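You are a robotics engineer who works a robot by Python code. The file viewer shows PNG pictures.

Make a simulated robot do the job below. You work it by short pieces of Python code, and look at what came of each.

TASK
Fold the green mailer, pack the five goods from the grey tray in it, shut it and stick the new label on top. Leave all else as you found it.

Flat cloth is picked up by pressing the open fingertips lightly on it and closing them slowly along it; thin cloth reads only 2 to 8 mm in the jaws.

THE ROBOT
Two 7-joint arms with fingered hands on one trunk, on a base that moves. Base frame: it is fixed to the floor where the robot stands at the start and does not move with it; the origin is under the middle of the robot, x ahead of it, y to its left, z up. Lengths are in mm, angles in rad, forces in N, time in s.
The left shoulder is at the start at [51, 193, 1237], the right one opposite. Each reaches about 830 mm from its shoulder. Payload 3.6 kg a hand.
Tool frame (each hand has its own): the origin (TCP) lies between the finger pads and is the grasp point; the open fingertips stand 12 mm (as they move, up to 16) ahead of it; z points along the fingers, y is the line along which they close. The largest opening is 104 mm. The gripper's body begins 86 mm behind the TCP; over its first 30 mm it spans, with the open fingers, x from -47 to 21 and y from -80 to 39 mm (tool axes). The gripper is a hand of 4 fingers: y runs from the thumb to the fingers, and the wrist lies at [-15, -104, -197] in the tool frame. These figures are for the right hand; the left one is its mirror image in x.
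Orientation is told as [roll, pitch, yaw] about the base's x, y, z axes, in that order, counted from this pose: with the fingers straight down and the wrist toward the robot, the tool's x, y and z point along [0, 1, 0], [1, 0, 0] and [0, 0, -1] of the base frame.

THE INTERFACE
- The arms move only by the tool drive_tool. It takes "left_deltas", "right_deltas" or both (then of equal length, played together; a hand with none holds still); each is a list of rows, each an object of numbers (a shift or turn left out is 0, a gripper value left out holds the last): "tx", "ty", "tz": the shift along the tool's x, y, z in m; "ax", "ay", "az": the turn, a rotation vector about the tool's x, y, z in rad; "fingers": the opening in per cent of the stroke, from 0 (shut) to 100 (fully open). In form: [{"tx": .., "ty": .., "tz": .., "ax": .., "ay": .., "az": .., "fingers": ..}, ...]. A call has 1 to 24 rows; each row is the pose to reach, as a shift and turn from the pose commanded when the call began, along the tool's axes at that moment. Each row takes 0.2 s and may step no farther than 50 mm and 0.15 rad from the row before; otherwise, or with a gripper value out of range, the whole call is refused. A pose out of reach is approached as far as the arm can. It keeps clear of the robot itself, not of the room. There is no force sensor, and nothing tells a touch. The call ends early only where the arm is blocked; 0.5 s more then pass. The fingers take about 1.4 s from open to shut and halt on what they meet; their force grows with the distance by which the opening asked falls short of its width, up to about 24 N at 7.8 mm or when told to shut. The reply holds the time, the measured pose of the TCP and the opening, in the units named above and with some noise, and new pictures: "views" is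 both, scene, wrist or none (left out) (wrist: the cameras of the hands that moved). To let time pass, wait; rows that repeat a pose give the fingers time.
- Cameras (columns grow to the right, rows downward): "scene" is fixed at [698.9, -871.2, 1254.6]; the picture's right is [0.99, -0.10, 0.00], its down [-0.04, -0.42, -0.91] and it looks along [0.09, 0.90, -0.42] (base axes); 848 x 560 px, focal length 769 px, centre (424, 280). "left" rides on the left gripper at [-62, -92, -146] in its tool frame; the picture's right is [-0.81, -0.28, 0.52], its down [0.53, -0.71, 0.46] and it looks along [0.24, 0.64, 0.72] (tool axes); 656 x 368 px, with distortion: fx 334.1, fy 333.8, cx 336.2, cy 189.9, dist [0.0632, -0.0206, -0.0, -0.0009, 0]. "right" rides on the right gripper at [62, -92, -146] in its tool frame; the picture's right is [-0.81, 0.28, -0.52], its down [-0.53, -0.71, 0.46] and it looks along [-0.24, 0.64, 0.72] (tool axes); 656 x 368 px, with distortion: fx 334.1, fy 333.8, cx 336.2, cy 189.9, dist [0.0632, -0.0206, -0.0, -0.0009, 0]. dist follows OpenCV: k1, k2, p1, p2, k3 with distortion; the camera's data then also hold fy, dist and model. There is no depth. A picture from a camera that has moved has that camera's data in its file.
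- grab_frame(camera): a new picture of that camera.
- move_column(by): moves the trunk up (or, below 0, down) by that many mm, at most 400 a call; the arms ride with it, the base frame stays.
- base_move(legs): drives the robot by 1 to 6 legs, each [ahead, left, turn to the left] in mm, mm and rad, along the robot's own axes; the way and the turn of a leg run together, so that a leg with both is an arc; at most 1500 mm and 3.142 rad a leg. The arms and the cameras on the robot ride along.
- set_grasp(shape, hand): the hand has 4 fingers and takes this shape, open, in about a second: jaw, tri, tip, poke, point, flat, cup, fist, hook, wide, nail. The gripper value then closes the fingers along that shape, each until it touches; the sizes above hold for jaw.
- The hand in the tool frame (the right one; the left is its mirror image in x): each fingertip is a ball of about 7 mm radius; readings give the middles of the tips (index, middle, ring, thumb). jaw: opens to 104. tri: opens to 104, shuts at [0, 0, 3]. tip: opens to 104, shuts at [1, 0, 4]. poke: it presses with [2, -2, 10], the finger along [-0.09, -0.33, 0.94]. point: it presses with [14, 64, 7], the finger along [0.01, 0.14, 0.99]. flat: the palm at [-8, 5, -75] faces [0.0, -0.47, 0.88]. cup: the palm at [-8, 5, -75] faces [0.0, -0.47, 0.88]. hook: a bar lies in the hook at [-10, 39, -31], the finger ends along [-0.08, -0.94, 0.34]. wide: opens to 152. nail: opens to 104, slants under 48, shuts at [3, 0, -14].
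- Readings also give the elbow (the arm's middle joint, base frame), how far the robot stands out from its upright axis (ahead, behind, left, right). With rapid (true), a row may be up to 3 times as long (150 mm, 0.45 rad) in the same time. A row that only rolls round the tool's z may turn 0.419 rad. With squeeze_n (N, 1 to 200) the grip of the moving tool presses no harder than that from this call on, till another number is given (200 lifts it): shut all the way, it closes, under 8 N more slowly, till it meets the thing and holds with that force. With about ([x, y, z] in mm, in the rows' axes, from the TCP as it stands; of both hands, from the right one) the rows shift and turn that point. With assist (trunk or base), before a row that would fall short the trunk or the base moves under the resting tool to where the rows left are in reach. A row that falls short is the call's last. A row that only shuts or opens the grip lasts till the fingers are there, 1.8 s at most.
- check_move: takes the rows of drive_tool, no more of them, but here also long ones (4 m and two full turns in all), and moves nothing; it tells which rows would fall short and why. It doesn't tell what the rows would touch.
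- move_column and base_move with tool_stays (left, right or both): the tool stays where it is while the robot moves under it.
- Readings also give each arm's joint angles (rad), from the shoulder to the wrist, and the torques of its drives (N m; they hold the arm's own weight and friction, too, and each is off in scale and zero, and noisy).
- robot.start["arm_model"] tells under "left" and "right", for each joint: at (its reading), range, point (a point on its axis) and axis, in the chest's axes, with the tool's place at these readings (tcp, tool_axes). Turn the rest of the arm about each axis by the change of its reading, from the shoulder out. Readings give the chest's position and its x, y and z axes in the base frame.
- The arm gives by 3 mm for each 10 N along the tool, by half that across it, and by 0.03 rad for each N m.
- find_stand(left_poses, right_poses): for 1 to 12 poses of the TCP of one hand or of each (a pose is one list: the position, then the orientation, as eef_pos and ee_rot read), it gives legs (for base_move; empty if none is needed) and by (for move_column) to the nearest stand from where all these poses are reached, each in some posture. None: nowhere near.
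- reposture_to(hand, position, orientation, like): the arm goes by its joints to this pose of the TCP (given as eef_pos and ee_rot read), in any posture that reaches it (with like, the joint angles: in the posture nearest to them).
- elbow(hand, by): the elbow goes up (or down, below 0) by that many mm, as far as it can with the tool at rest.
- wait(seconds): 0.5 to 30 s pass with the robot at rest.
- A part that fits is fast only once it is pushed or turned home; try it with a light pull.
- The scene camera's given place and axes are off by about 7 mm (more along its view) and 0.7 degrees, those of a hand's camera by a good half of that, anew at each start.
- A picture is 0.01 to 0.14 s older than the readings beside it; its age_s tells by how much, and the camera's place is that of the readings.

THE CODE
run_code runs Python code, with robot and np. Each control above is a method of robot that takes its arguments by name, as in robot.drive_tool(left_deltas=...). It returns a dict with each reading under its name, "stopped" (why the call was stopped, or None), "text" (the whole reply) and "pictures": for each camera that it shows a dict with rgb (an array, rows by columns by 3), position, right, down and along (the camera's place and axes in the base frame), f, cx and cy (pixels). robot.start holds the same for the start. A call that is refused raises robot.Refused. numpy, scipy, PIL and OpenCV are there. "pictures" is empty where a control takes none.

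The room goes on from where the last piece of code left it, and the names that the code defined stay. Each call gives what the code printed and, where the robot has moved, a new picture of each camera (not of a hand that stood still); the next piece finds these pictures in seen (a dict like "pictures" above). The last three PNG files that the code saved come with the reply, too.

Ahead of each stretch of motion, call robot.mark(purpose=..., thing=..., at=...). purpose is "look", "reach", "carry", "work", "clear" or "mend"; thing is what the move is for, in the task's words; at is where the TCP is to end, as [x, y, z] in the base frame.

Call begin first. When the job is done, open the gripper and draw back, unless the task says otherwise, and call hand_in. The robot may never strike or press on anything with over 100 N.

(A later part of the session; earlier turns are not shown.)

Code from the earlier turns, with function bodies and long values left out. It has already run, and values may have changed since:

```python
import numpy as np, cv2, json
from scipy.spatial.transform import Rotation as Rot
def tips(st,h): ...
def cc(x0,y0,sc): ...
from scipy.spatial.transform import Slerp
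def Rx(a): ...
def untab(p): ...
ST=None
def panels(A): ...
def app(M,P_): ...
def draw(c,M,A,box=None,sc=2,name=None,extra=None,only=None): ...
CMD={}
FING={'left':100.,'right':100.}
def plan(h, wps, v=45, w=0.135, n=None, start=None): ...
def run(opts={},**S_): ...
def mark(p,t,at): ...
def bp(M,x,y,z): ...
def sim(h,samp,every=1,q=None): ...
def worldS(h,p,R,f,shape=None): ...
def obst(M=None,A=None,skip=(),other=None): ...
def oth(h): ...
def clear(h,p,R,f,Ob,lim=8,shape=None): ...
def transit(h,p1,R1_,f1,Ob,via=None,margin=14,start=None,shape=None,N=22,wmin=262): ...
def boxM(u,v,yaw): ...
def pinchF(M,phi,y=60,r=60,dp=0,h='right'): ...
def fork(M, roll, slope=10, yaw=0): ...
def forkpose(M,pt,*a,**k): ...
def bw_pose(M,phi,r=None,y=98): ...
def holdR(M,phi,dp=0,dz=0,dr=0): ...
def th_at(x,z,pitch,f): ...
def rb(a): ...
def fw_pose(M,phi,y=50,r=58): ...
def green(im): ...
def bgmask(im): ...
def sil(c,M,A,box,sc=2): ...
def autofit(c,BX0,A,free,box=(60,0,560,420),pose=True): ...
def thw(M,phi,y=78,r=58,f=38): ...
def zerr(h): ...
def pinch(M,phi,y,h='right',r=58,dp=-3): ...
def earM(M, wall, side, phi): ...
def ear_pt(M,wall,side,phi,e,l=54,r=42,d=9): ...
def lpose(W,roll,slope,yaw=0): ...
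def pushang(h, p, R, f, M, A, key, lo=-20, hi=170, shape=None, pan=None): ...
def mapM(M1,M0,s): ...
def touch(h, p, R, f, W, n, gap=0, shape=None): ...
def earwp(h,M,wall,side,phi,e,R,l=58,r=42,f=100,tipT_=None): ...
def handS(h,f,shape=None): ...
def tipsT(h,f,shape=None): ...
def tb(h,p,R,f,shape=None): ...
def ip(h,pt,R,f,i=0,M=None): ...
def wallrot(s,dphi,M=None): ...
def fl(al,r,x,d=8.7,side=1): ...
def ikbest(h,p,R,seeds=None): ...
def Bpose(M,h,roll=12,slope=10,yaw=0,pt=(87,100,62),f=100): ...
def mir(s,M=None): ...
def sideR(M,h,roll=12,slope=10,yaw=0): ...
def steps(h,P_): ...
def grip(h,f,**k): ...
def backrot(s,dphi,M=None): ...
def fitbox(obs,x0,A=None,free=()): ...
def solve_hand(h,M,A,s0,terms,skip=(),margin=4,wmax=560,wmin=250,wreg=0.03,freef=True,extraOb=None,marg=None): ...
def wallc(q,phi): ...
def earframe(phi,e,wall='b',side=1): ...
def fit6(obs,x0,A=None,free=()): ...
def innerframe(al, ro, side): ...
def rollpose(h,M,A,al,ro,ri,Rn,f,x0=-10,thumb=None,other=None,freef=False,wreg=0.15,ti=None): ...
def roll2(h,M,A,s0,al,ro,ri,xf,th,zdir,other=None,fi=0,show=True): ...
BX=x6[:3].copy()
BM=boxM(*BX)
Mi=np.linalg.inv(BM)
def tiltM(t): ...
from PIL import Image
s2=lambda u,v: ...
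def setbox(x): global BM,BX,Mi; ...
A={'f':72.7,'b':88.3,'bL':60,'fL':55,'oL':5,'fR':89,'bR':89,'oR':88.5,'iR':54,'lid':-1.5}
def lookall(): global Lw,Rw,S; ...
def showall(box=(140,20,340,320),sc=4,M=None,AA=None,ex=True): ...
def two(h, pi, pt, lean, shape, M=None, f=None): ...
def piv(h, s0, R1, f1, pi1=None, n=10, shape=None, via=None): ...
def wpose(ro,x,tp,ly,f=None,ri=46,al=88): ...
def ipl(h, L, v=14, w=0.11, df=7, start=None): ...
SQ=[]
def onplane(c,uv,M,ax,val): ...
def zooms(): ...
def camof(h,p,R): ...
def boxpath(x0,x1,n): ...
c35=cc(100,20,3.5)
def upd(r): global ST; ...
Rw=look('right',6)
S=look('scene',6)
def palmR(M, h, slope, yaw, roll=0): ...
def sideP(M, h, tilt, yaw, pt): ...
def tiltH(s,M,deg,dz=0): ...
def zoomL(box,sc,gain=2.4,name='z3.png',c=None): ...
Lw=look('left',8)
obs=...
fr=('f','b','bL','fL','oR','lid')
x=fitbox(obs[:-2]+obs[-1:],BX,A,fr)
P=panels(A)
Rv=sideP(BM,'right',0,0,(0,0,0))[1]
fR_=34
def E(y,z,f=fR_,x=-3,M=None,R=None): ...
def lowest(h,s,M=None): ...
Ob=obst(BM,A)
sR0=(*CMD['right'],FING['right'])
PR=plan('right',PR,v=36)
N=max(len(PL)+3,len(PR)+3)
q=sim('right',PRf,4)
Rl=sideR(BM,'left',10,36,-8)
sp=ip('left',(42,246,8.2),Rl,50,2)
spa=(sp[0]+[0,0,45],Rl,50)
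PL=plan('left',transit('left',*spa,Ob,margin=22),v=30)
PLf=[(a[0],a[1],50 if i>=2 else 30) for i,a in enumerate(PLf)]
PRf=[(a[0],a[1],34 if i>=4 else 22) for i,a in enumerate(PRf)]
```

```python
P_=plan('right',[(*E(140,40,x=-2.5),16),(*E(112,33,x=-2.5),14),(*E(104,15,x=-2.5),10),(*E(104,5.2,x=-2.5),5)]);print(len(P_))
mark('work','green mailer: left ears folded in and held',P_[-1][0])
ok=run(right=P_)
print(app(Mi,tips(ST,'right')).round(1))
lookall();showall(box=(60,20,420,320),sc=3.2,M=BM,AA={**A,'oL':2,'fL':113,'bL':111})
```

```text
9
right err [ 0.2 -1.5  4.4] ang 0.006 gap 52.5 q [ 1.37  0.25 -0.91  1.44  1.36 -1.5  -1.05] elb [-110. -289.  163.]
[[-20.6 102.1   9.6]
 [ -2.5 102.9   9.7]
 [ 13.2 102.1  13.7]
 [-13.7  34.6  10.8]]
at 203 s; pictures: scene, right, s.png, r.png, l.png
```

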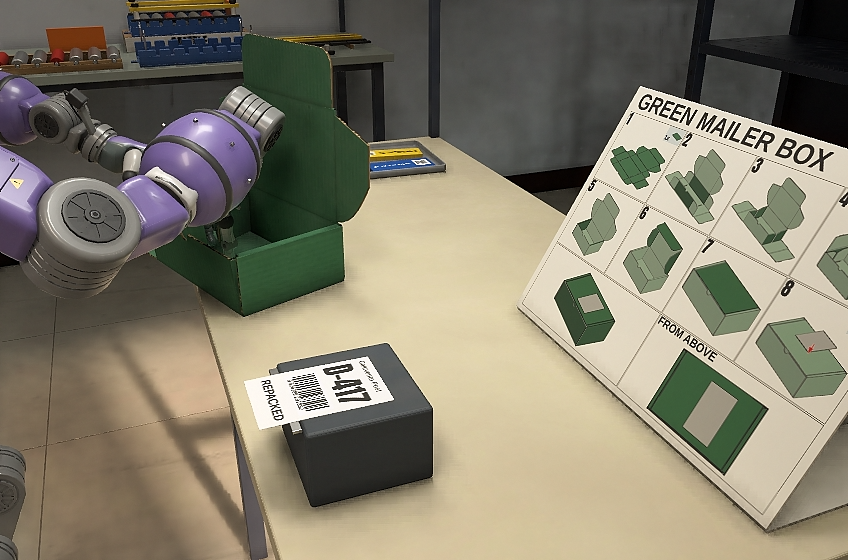

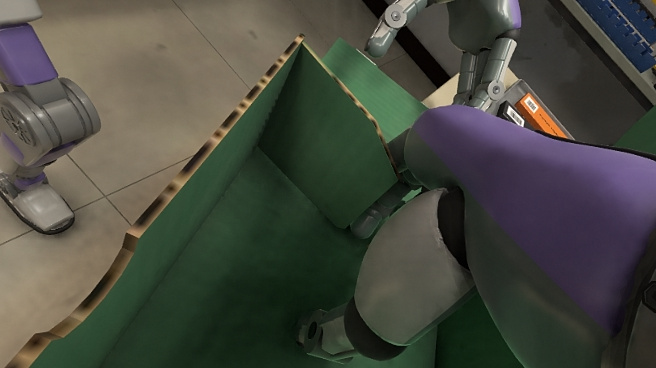

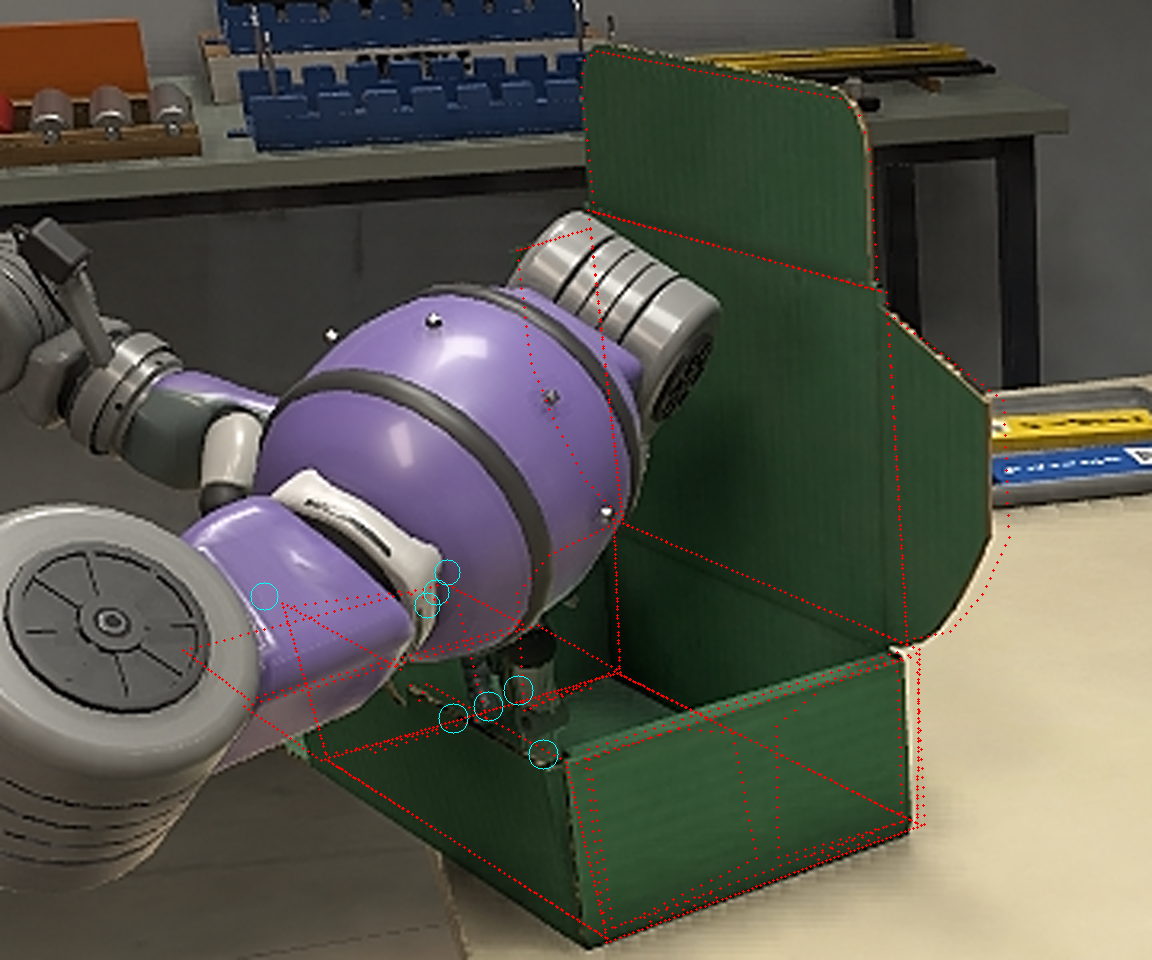

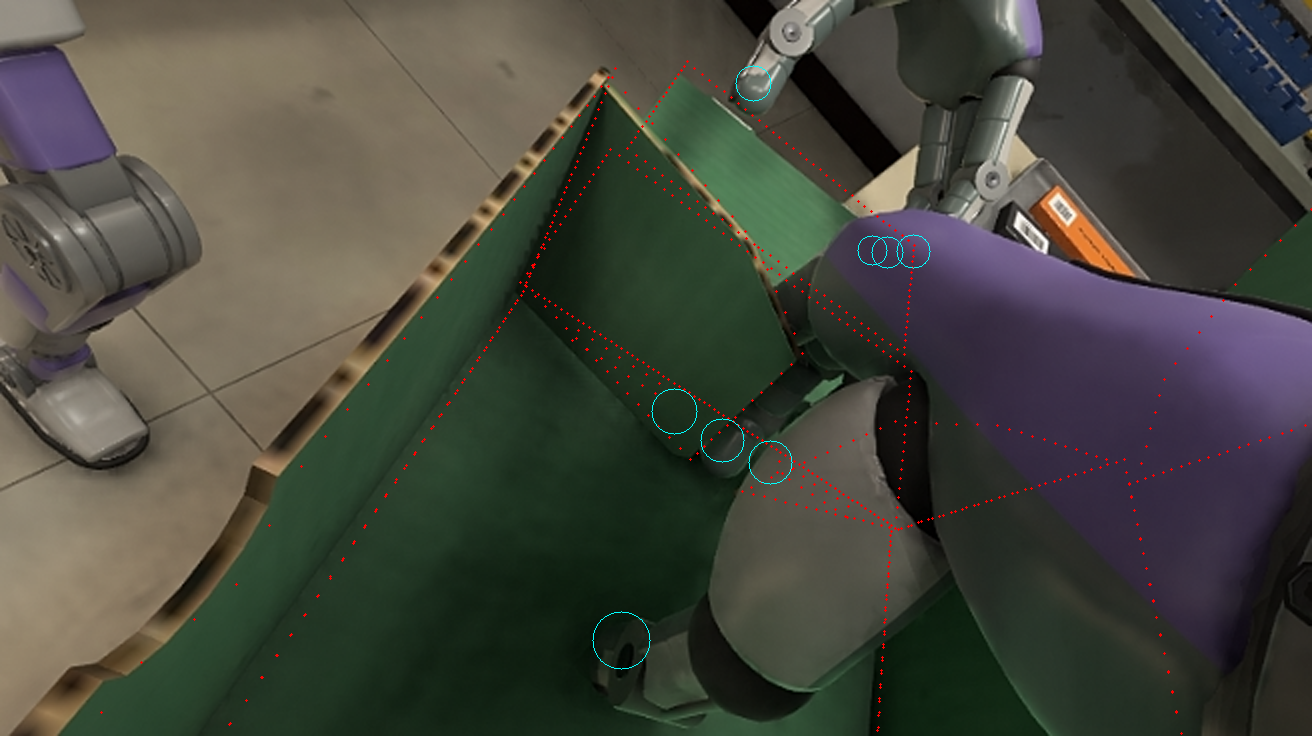

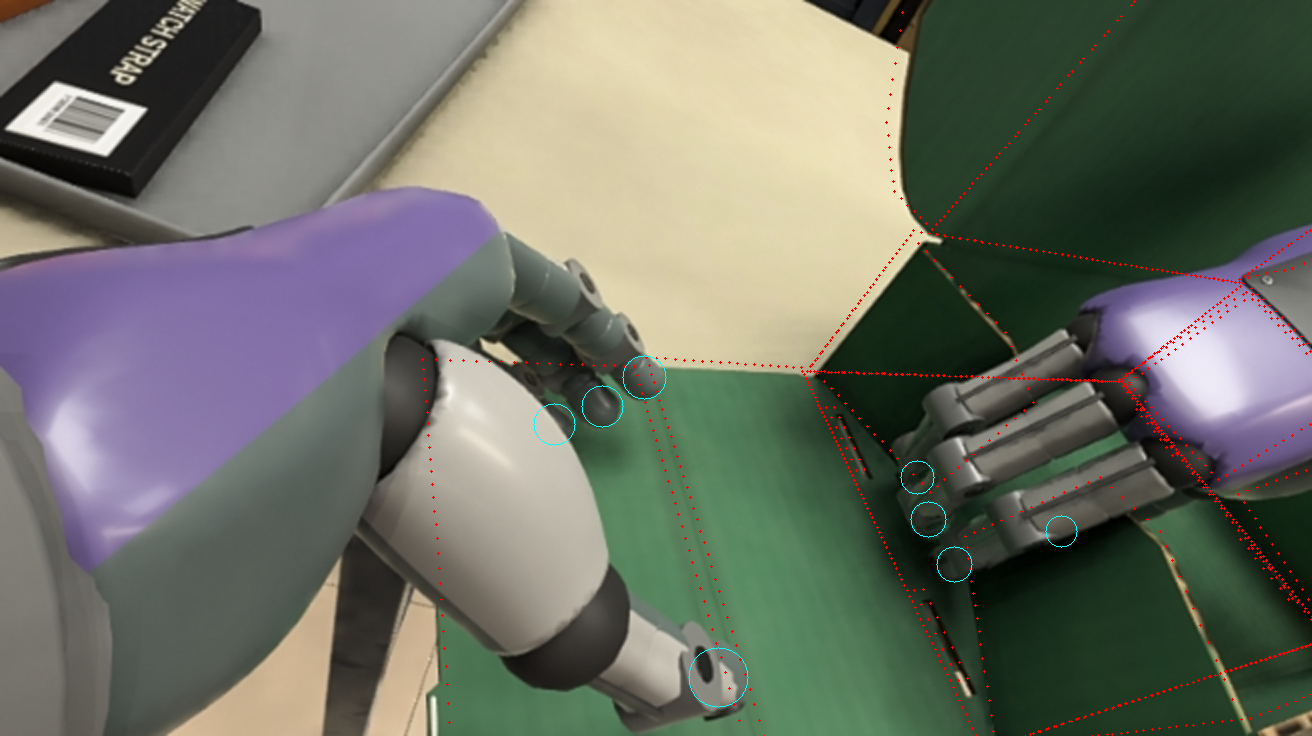

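```python
c32=cc(60,20,3.2)
obs=[(S,c32(590,949),'oR',0),(S,c32(910,833),'oR',1),(S,c32(903,657),'oR',2),(S,c32(567,762),'oR',3),(S,c32(878,288),'lid',1),(S,c32(991,397),'dR',4),
(Rw,s2(602,72),'f',2),(Rw,s2(520,298),'f',1),(Rw,s2(683,457),'fL',1),(Rw,s2(797,357),'fL',2),(Rw,s2(266,466),'f',3),(Rw,s2(682,79),'iL',3),
(Lw,s2(819,374),'b',3),(Lw,s2(924,247),'b',2),(Lw,s2(838,415),'sL1',2),(Lw,s2(866,478),'sL1',3),(Lw,s2(968,697),'sL0',3),(Lw,s2(926,604),'sL0',2),(Lw,s2(908,52),'dL',3)]
x=fitbox(obs,BX,{**A,'fL':113,'oL':0},('f','b','fL','lid','oL'))
setbox(x);A.update(f=x[3],b=x[4],fL=x[5],bL=111,lid=x[6])
print(app(Mi,tips(ST,'right')).round(1),app(Mi,tips(ST,'left')).round(1))
fL_=50
def arcp(phi,r,x): a=np.radians(phi);return (x,120+r*np.cos(a),r*np.sin(a))
R2=sideR(BM,'left',-18,10,0)
sroll=roll2('left',BM,A,mir(SQ[0],boxM(78.3,-40.2,-22.4))[:1]+(R2,48) if 0 else (bp(BM,5,120,90),BM[:3,:3]@np.diag([1,-1,1.])@np.array([[-0.93,0.35,0.08],[0.31,0.68,0.66],[0.18,0.64,-0.74]])@np.diag([-1,1,1.]),48),89,54,46,18,(-6,52,14),.15)
U,_,Vt=np.linalg.svd(sroll[1]);sroll=(sroll[0],U@Vt,sroll[2])
sl=Slerp([0,1],Rot.from_matrix(np.array([R2,sroll[1]])));Rm=lambda t:sl(t).as_matrix()
s0=(*CMD['left'],fL_);Rh=Slerp([0,1],Rot.from_matrix(np.array([s0[1],R2])))
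W_=[ip('left',(22,268,42),Rh(.2).as_matrix(),fL_),ip('left',(-8,304,40),Rh(.55).as_matrix(),fL_),ip('left',(-28,300,15),R2,fL_),ip('left',(-28,252,15),R2,fL_)]
AR=[(20,131,-26,0.0,20,6),(35,130,-20,.12,32,13),(50,128,-12,.3,44,20),(62,127,-4,.48,54,25)]
PA=ipl('left',W_,v=24,w=.12,start=s0)
Ob=obst(BM,{**A,'oL':15},other=oth('right'))
for s in PA: print(tb('left',*s),clear('left',*s,Ob,16))
WB=[ip('left',arcp(ph,r,x_),Rm(t),fL_) for ph,r,x_,t,al,ro in AR]
for s,(ph,r,x_,t,al,ro) in zip(WB,AR): print(tb('left',*s),clear('left',*s,obst(BM,{**A,'oL':al,'iL':ro},other=oth('right')),25))
PB=ipl('left',WB,v=16,w=.12,start=W_[-1]);sim('left',PA+PB+[sroll],3)
```

```text
[ 75.7 -64.2  20.3] {'f': 85.7, 'b': 84.4, 'fL': 109.4, 'lid': 7.1, 'oL': -0.8} median 2.2 bad [('f', 2, 5), ('f', 1, 6), ('b', 2, 6), ('dL', 3, 17)]
[[-17.1 105.4   9.6]
 [  1.  106.6   9.7]
 [ 16.7 106.2  13.7]
 [ -8.6  38.   10.8]] [[ 44.4 225.   34.3]
 [ 42.1 235.3  21.3]
 [ 42.4 248.4  10.5]
 [-46.7 231.7  41.7]]
(89, 54) c0.0 f50 [[18, 87, 118], [34, 92, 116], [49, 100, 116], [-6, 144, 52]] W343 iL:f0_9 0 z [ 0.15 -0.73 -0.66] da 0.13
[[33, 248, 37], [32, 257, 22], [32, 270, 11], [-58, 255, 41]] W292 table:f2_9 5, iL:f0_9 -6
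[[22, 268, 42], [22, 276, 27], [22, 289, 15], [-69, 276, 42]] W302 table:f2_9 10, iL:th_9 -8
[[7, 286, 41], [8, 293, 26], [10, 304, 13], [-84, 295, 34]] W327 iL:f0_9 2
[[-8, 304, 40], [-6, 310, 24], [-3, 320, 10], [-98, 313, 25]] W358 
[[-15, 303, 32], [-11, 307, 16], [-7, 316, 1], [-103, 312, 11]] W385 
[[-21, 301, 23], [-17, 305, 7], [-12, 313, -7], [-108, 310, -4]] W413 
[[-28, 300, 15], [-22, 302, -1], [-17, 309, -16], [-113, 307, -18]] W442 
[[-28, 276, 15], [-22, 278, -1], [-17, 285, -16], [-113, 283, -18]] W432 
[[-28, 252, 15], [-22, 254, -1], [-17, 261, -16], [-113, 259, -18]] W422 iL:f0_5 8
[[-26, 243, 45], [-20, 246, 29], [-15, 252, 14], [-111, 250, 12]] W394 table:f2_9 23, iL:f0_9 -3
[[-20, 226, 75], [-13, 230, 60], [-5, 237, 46], [-100, 239, 33]] W372 iL:f0_9 -4
[[-12, 202, 98], [-2, 207, 85], [8, 215, 74], [-84, 224, 46]] W356 iL:f0_9 -5
[[-4, 180, 112], [8, 185, 101], [20, 193, 93], [-65, 210, 52]] W349 iL:f0_9 -5
  1 [-0.17  1.12  0.11  2.23  0.86 -0.29  1.31] e0 m0.28 j4 elb [-415.  431.  230.] wr [-169.  304.  146.]
  4 [-0.62  1.25  0.19  2.06  0.79  0.48  1.29] e0 m0.46 j4 elb [-426.  447.  286.] wr [-241.  359.   82.]
  7 [-0.12  1.1  -0.38  1.74  0.59  0.89  1.31] e0 m0.78 j4 elb [-420.  423.  214.] wr [-255.  357.  -14.]
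  10 [-0.05  1.05 -0.41  1.87  0.63  0.71  1.21] e0 m0.64 j4 elb [-419.  414.  198.] wr [-236.  308.    1.]
  13 [-0.08  1.11 -0.34  1.99  0.7   0.63  1.1 ] e0 m0.52 j4 elb [-412.  425.  215.] wr [-220.  301.   36.]
  16 [-0.02  1.15 -0.31  2.06  0.69  0.54  1.  ] e0 m0.45 j4 elb [-399.  430.  221.] wr [-196.  296.   64.]
  19 [ 0.13  1.17 -0.35  2.1   0.6   0.41  0.91] e0 m0.42 j4 elb [-376.  433.  222.] wr [-160.  288.   96.]
  20 [ 0.82  1.11 -0.83  2.06  0.23  0.13  0.85] e0 m0.45 j4 elb [-287.  419.  208.] wr [-77. 232. 139.]
at 203 s; pictures: none, as the robot has not moved
```

```python
R2=sideR(BM,'left',-12,17,-3);Rh=Slerp([0,1],Rot.from_matrix(np.array([s0[1],R2])))
W_=[ip('left',(24,266,42),Rh(.2).as_matrix(),fL_),ip('left',(-6,304,40),Rh(.55).as_matrix(),fL_),ip('left',(-26,303,17),R2,fL_)]
PA=ipl('left',W_,v=26,w=.12,start=s0)
for s in PA: print(tb('left',*s),clear('left',*s,Ob,16))
mark('reach','green mailer: under the left flap',PA[-1][0])
ok=run(left=PA)
lookall();showall(box=(20,20,420,320),sc=3,M=BM,AA={**A,'oL':15})
```

```text
[[34, 247, 37], [33, 256, 23], [33, 269, 11], [-56, 254, 42]] W290 table:f2_9 5, iL:f0_9 -5
[[24, 266, 42], [24, 275, 27], [24, 287, 15], [-67, 274, 45]] W298 table:f2_9 10, iL:th_9 -6
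[[9, 285, 41], [10, 293, 26], [11, 304, 13], [-82, 295, 38]] W319 iL:f0_9 1
[[-6, 304, 40], [-4, 311, 25], [-2, 322, 11], [-96, 315, 31]] W343 
[[-16, 304, 28], [-13, 309, 13], [-10, 319, -1], [-105, 316, 12]] W375 
[[-26, 303, 17], [-22, 307, 1], [-17, 316, -13], [-113, 316, -6]] W409 
left err [ 0.7  0.8 -0.2] ang 0.006 gap 73.6 q [-0.28  1.25 -0.26  1.87  0.7   0.74  1.28] elb [-406.  446.  261.]
at 204 s; pictures: scene, left, s.png, r.png, l.png
```

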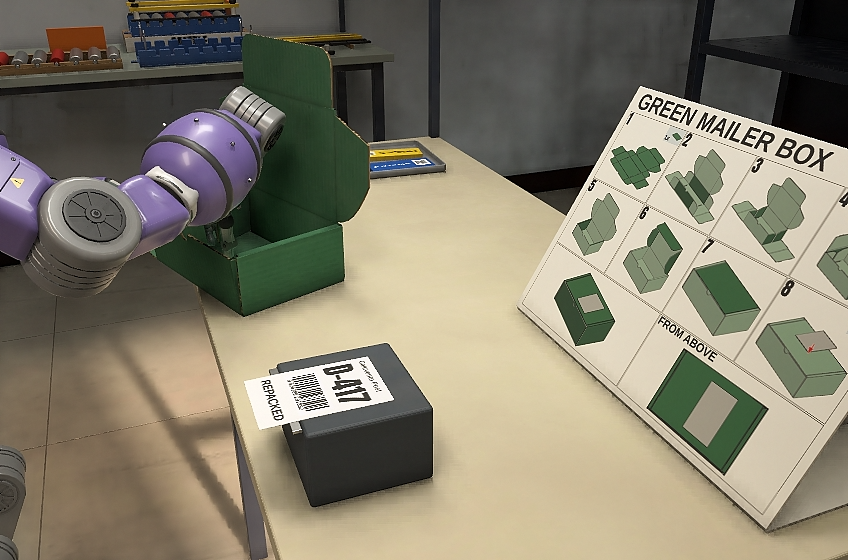

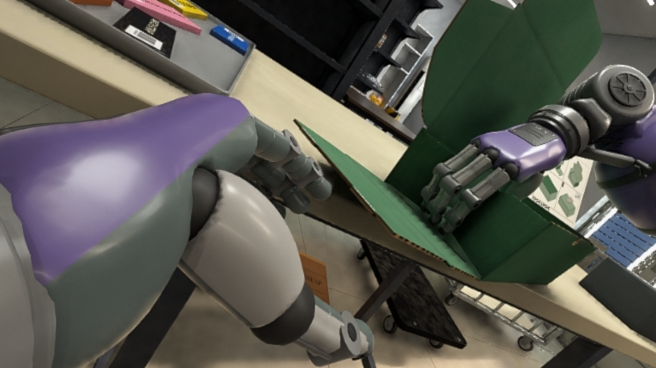

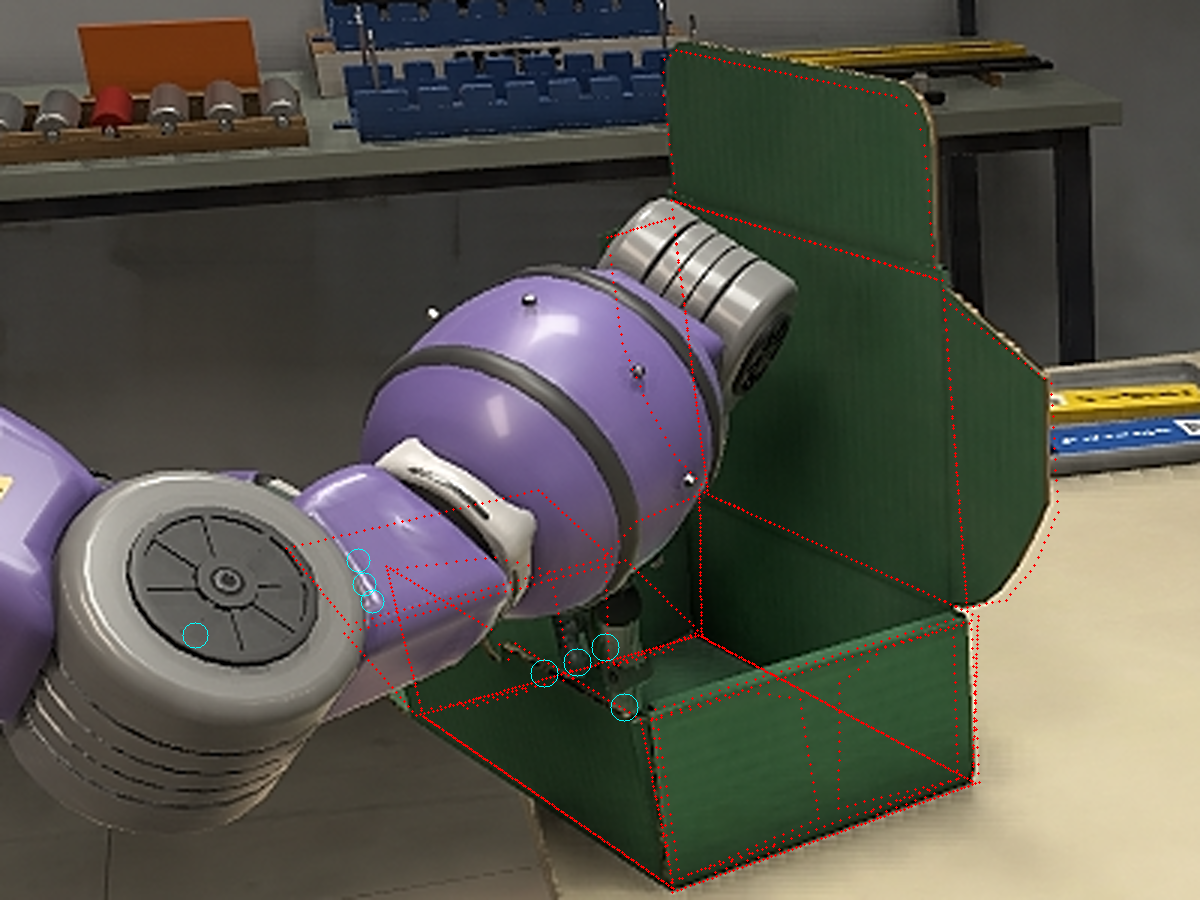

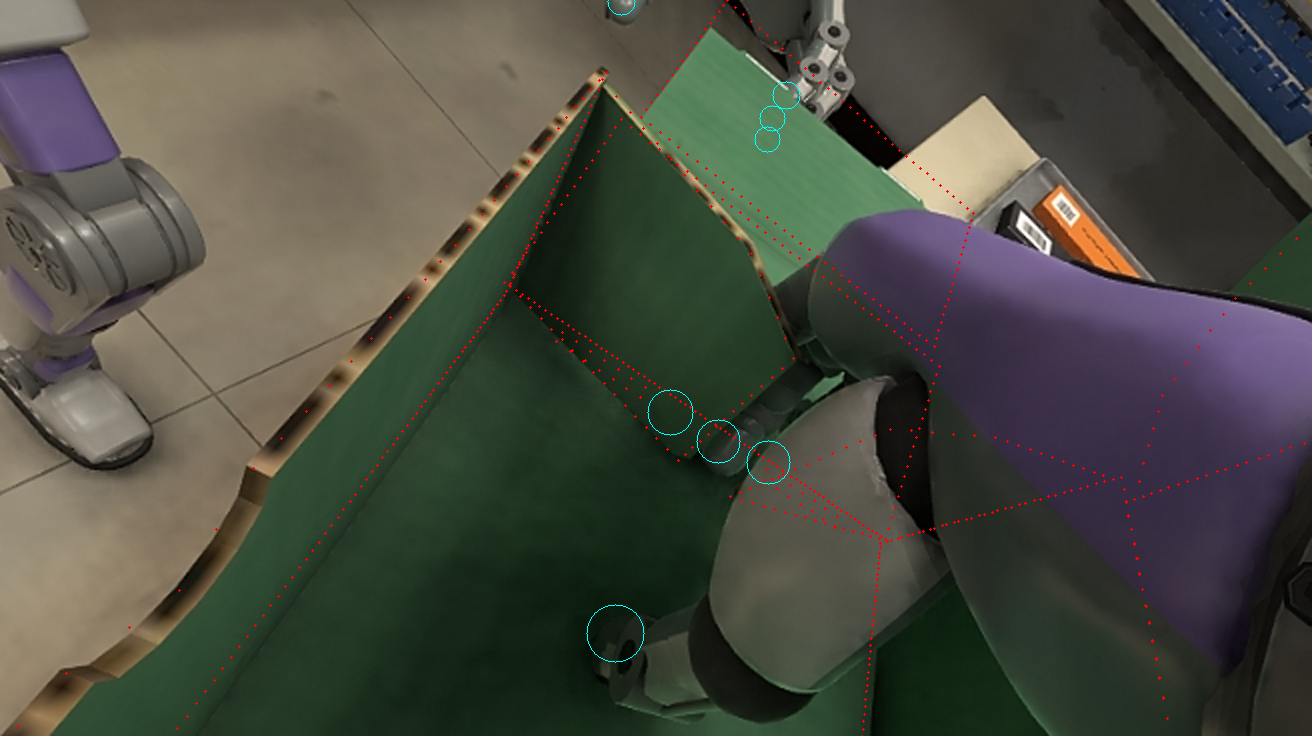

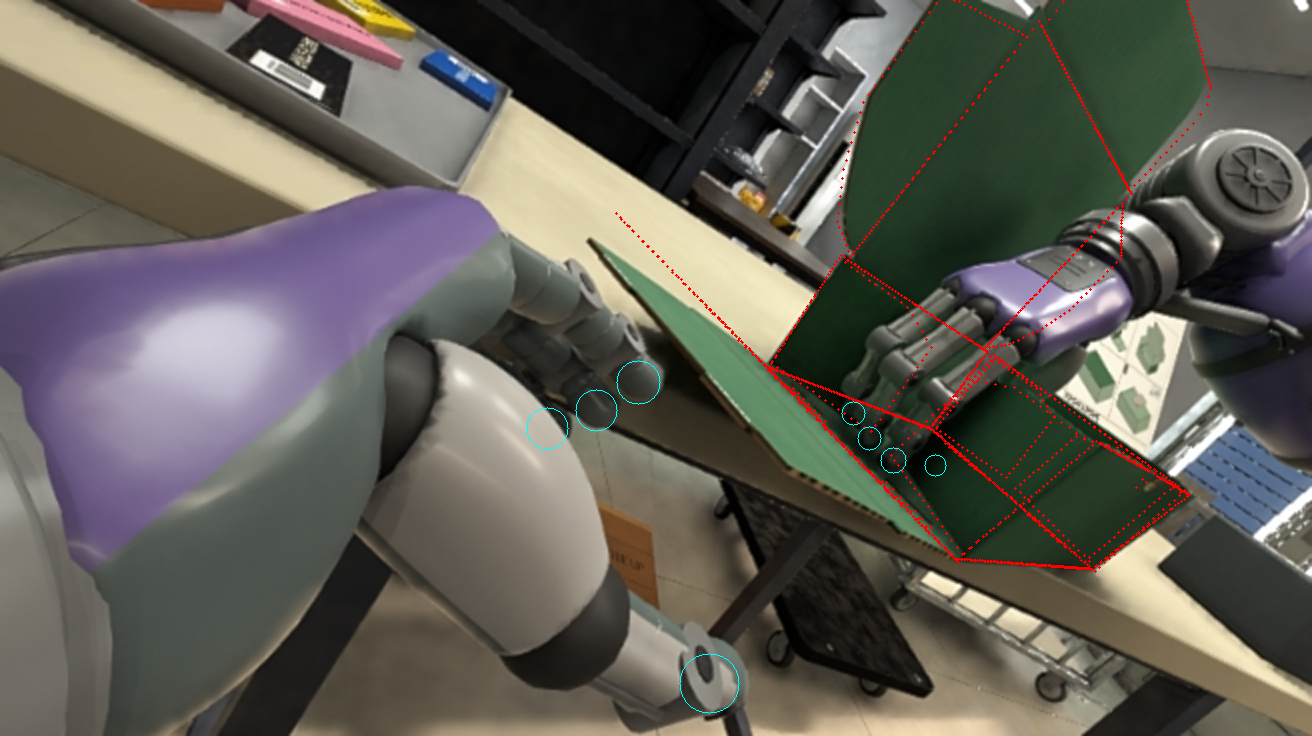

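```python
sl=Slerp([0,1],Rot.from_matrix(np.array([R2,sroll[1]])));Rm=lambda t:sl(t).as_matrix()
W_=[ip('left',(-26,288,7),R2,fL_),ip('left',(-26,252,7),R2,fL_)]
AR=[(18,131,-25,0.0,18,6),(33,130,-19,.08,30,13),(48,128,-11,.24,42,20),(63,126,-3,.44,54,25)]
WB=[ip('left',arcp(ph,r,x_),Rm(t),fL_) for ph,r,x_,t,al,ro in AR]
for s,(ph,r,x_,t,al,ro) in zip(WB,AR): print(tb('left',*s),clear('left',*s,obst(BM,{**A,'oL':al,'iL':ro},other=oth('right')),25))
PB=ipl('left',W_+WB,v=18,w=.12)
for s in PB[:5]: print(tb('left',*s),clear('left',*s,obst(BM,{**A,'oL':10}),20))
mark('work','green mailer: left flap raised',PB[-1][0])
ok=run(left=PB)
lookall();showall(box=(20,20,420,320),sc=3,M=BM,AA={**A,'oL':54,'iL':25})
```

```text
[[-25, 245, 40], [-21, 249, 25], [-16, 257, 10], [-112, 258, 17]] W362 table:f2_9 24, iL:f0_5 -5
[[-19, 229, 71], [-14, 234, 55], [-8, 242, 42], [-104, 245, 41]] W340 iL:f0_9 -4
[[-11, 206, 95], [-3, 211, 81], [5, 220, 69], [-89, 229, 54]] W329 iL:f0_9 -5
[[-3, 177, 112], [8, 183, 101], [19, 193, 92], [-70, 210, 60]] W325 iL:f0_9 -8
[[-26, 296, 12], [-22, 300, -4], [-17, 308, -18], [-113, 309, -11]] W408 iL:f0_9 15
[[-26, 288, 7], [-22, 292, -9], [-17, 301, -23], [-113, 301, -16]] W409 iL:f0_9 15
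[[-26, 270, 7], [-22, 274, -9], [-17, 283, -23], [-113, 283, -16]] W400 iL:f0_6 7
[[-26, 252, 7], [-22, 256, -9], [-17, 265, -23], [-113, 265, -16]] W392 iL:f0_4 -1
[[-25, 248, 24], [-21, 253, 8], [-17, 261, -7], [-113, 261, 0]] W377 iL:f0_9 -7
left err [-1.1  0.6 -1.1] ang 0.006 gap 73.4 q [ 0.06  1.18 -0.24  2.17  0.59  0.26  1.  ] elb [-382.  435.  226.]
at 207 s; pictures: scene, left, s.png, r.png, l.png
```

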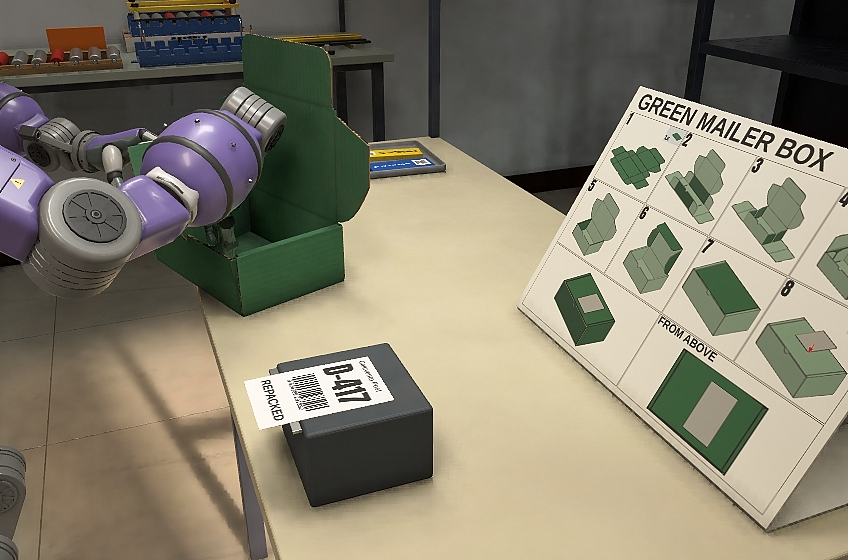

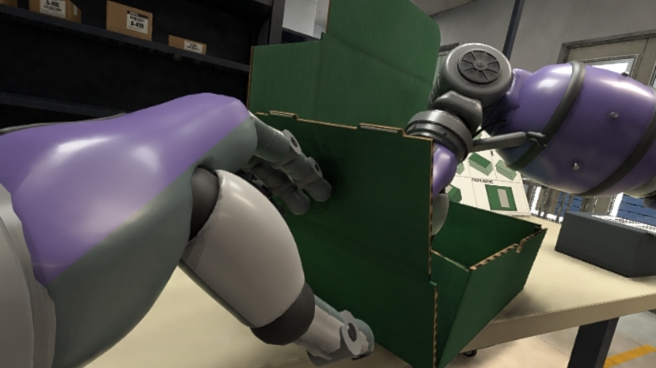

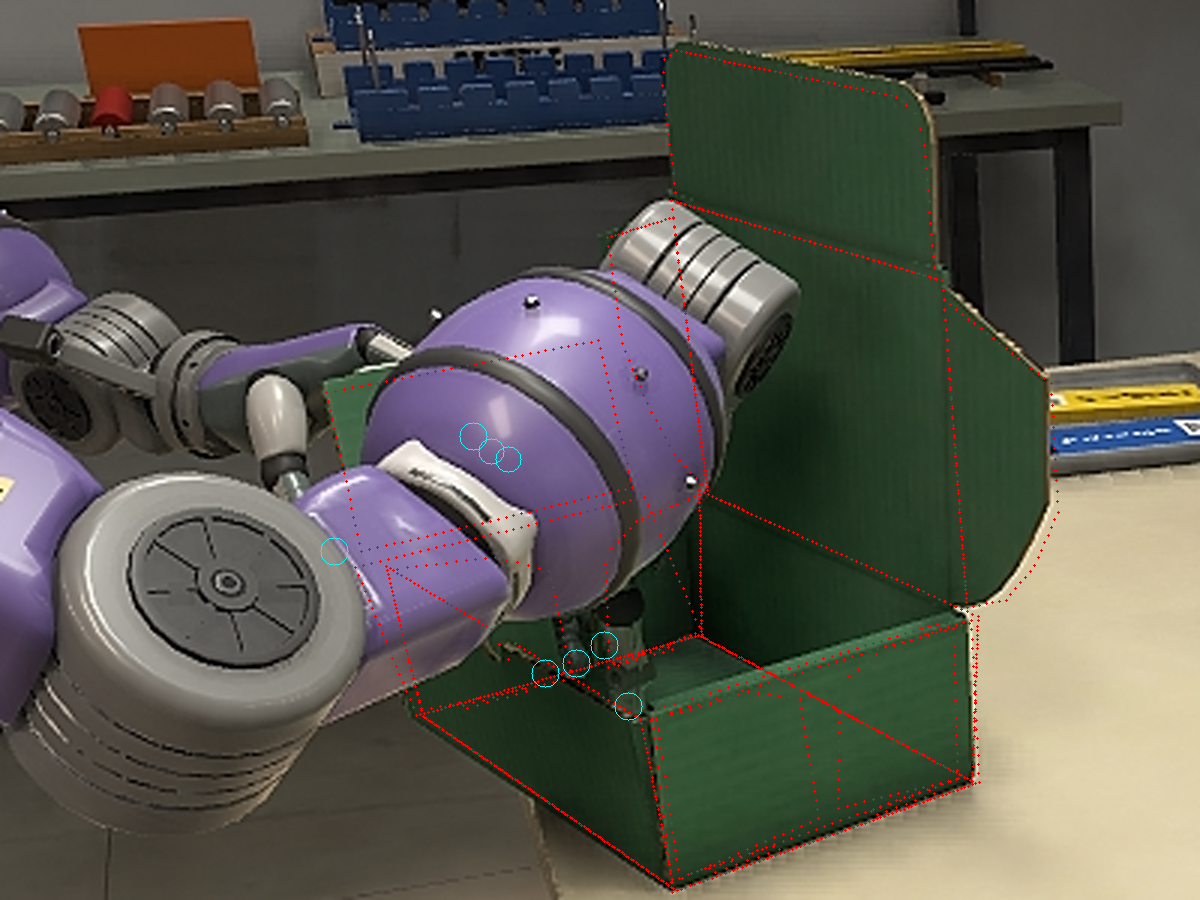

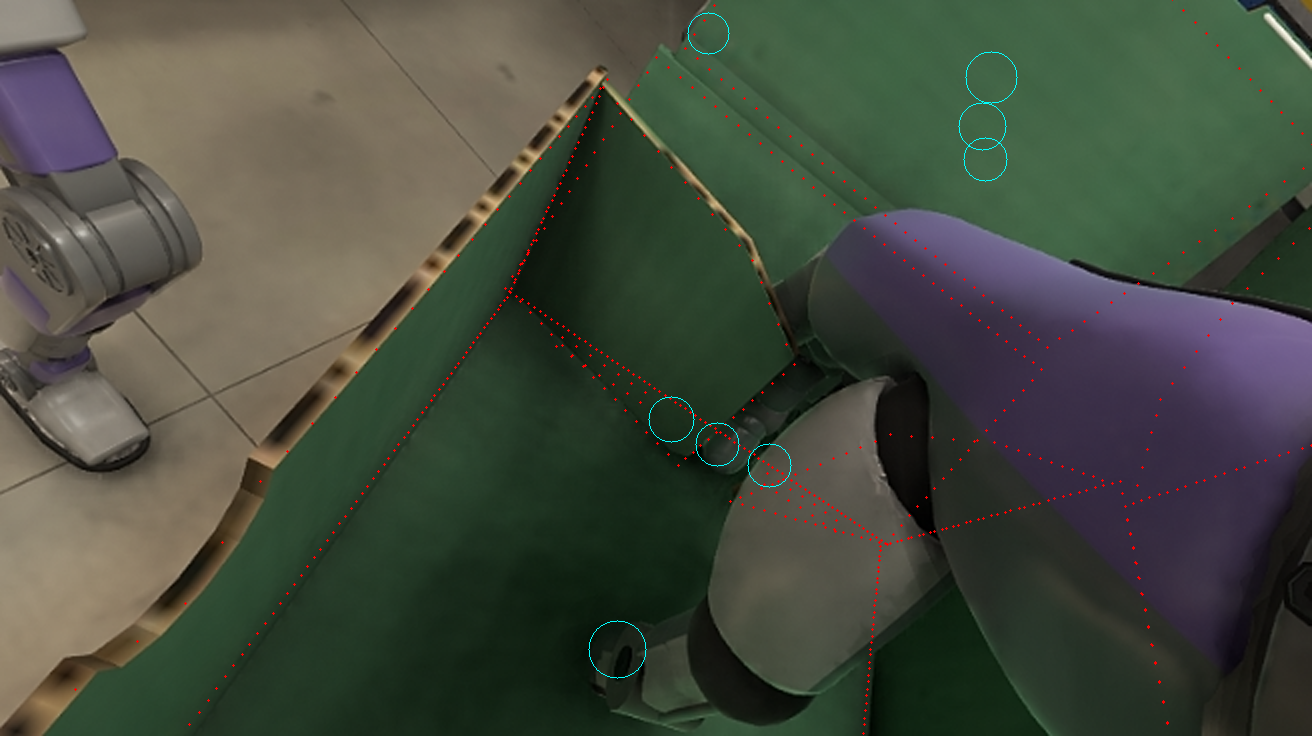

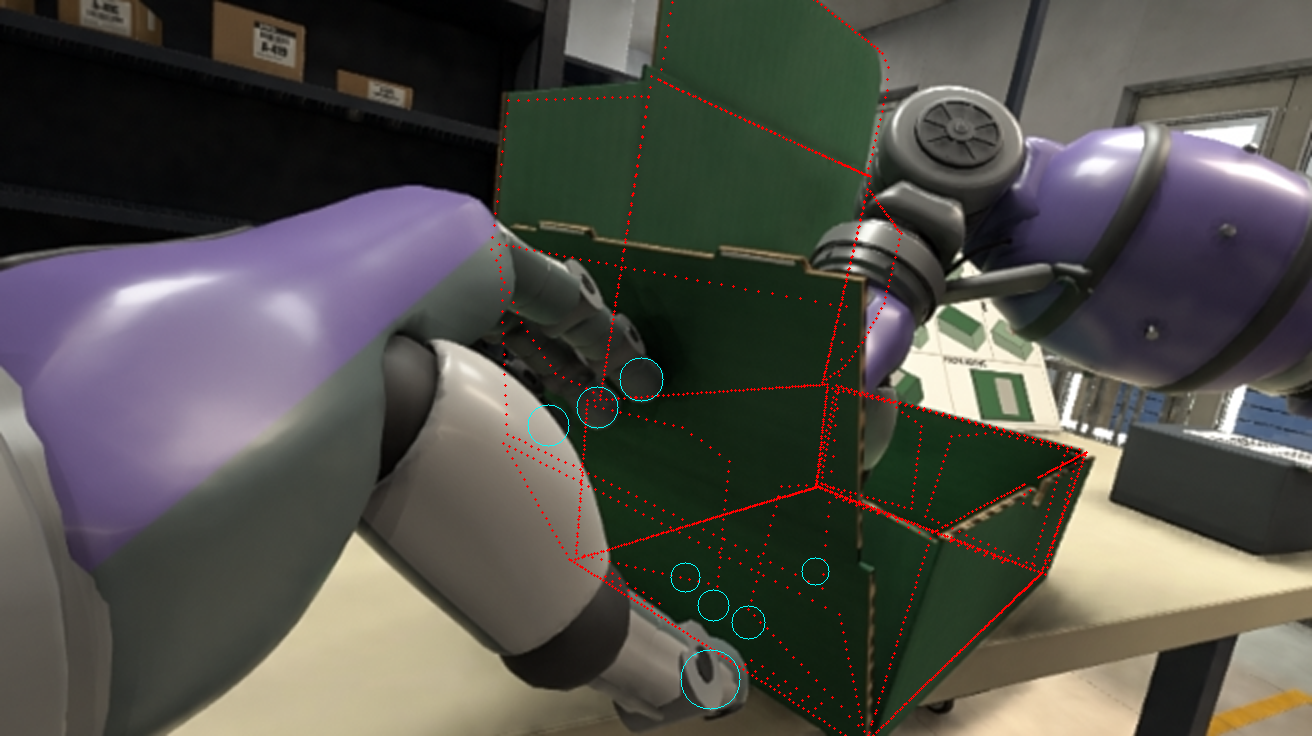

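```python
A.update(oL=61,iL=14,b=86,lid=4.5)
Rv=CMD['right'][1]
W_=[(*E(109,15,x=1),9),(*E(119,32,x=1),20),(*E(128,54,x=0),26),(*E(124,90,x=-2),40),(*E(95,102,x=-4),45),(*E(10,92,28,x=-6),48),(*E(-18,55,28,x=-6),42),(*E(-20,18,28,x=-6),30),(*E(-20,6,28,x=-6),7)]
P_=plan('right',W_);P_=[(a[0],a[1],34 if i<7 else 28) for i,a in enumerate(P_)]
Ob=obst(BM,{**A,'fL':89,'bL':89},other=oth('left'))
for s in P_: print(tb('right',*s),clear('right',*s,Ob,14))
mark('reach','green mailer: floor pinned clear of the left wall',P_[-1][0])
ok=run(right=P_)
lookall();showall(box=(20,20,420,320),sc=3,M=BM,AA={**A,'fL':89,'bL':89})
```

```text
[[-16, 108, 14], [1, 109, 14], [17, 110, 18], [-9, 42, 15]] W483 table:f1_9 8, base:f1_9 5, fL:f0_5 -10, bL:f2_4 -9, oL:f1_6 7
[[-16, 116, 29], [1, 117, 28], [17, 118, 32], [-9, 50, 30]] W480 fL:f0_8 -8, bL:f2_9 -8, oL:f1_6 7
[[-17, 126, 50], [0, 126, 50], [17, 127, 54], [-9, 59, 51]] W475 fL:f0_9 -1, bL:f2_9 1, oL:f1_6 9, iL:f1_3 10, other:f1_3 14
[[-19, 124, 85], [-2, 125, 84], [15, 126, 88], [-11, 57, 86]] W471 fL:f0_9 7, bL:f2_9 12, other:f1_3 12
[[-21, 90, 102], [-4, 90, 101], [12, 91, 105], [-14, 23, 103]] W471 
[[-22, 45, 96], [-5, 46, 96], [11, 47, 100], [-15, -22, 97]] W479 
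[[-23, 7, 82], [-6, 7, 82], [10, 8, 86], [-16, -60, 84]] W489 
[[-23, -19, 51], [-6, -18, 51], [10, -17, 55], [-16, -76, 53]] W498 
[[-23, -20, 23], [-6, -20, 23], [10, -19, 27], [-16, -78, 24]] W503 
[[-23, -21, 13], [-6, -20, 13], [10, -19, 17], [-16, -78, 14]] W505 table:f1_9 7, base:f1_9 4
[[-23, -21, 6], [-6, -20, 6], [10, -19, 10], [-16, -78, 7]] W506 table:f1_9 0, base:f1_9 -2
right err [ 1.6 -0.7  4.7] ang 0.005 gap 42.4 q [ 1.37  0.43 -0.8   1.35  1.47 -1.6  -1.29] elb [-121. -349.  179.]
at 210 s; pictures: scene, right, s.png, r.png, l.png
```

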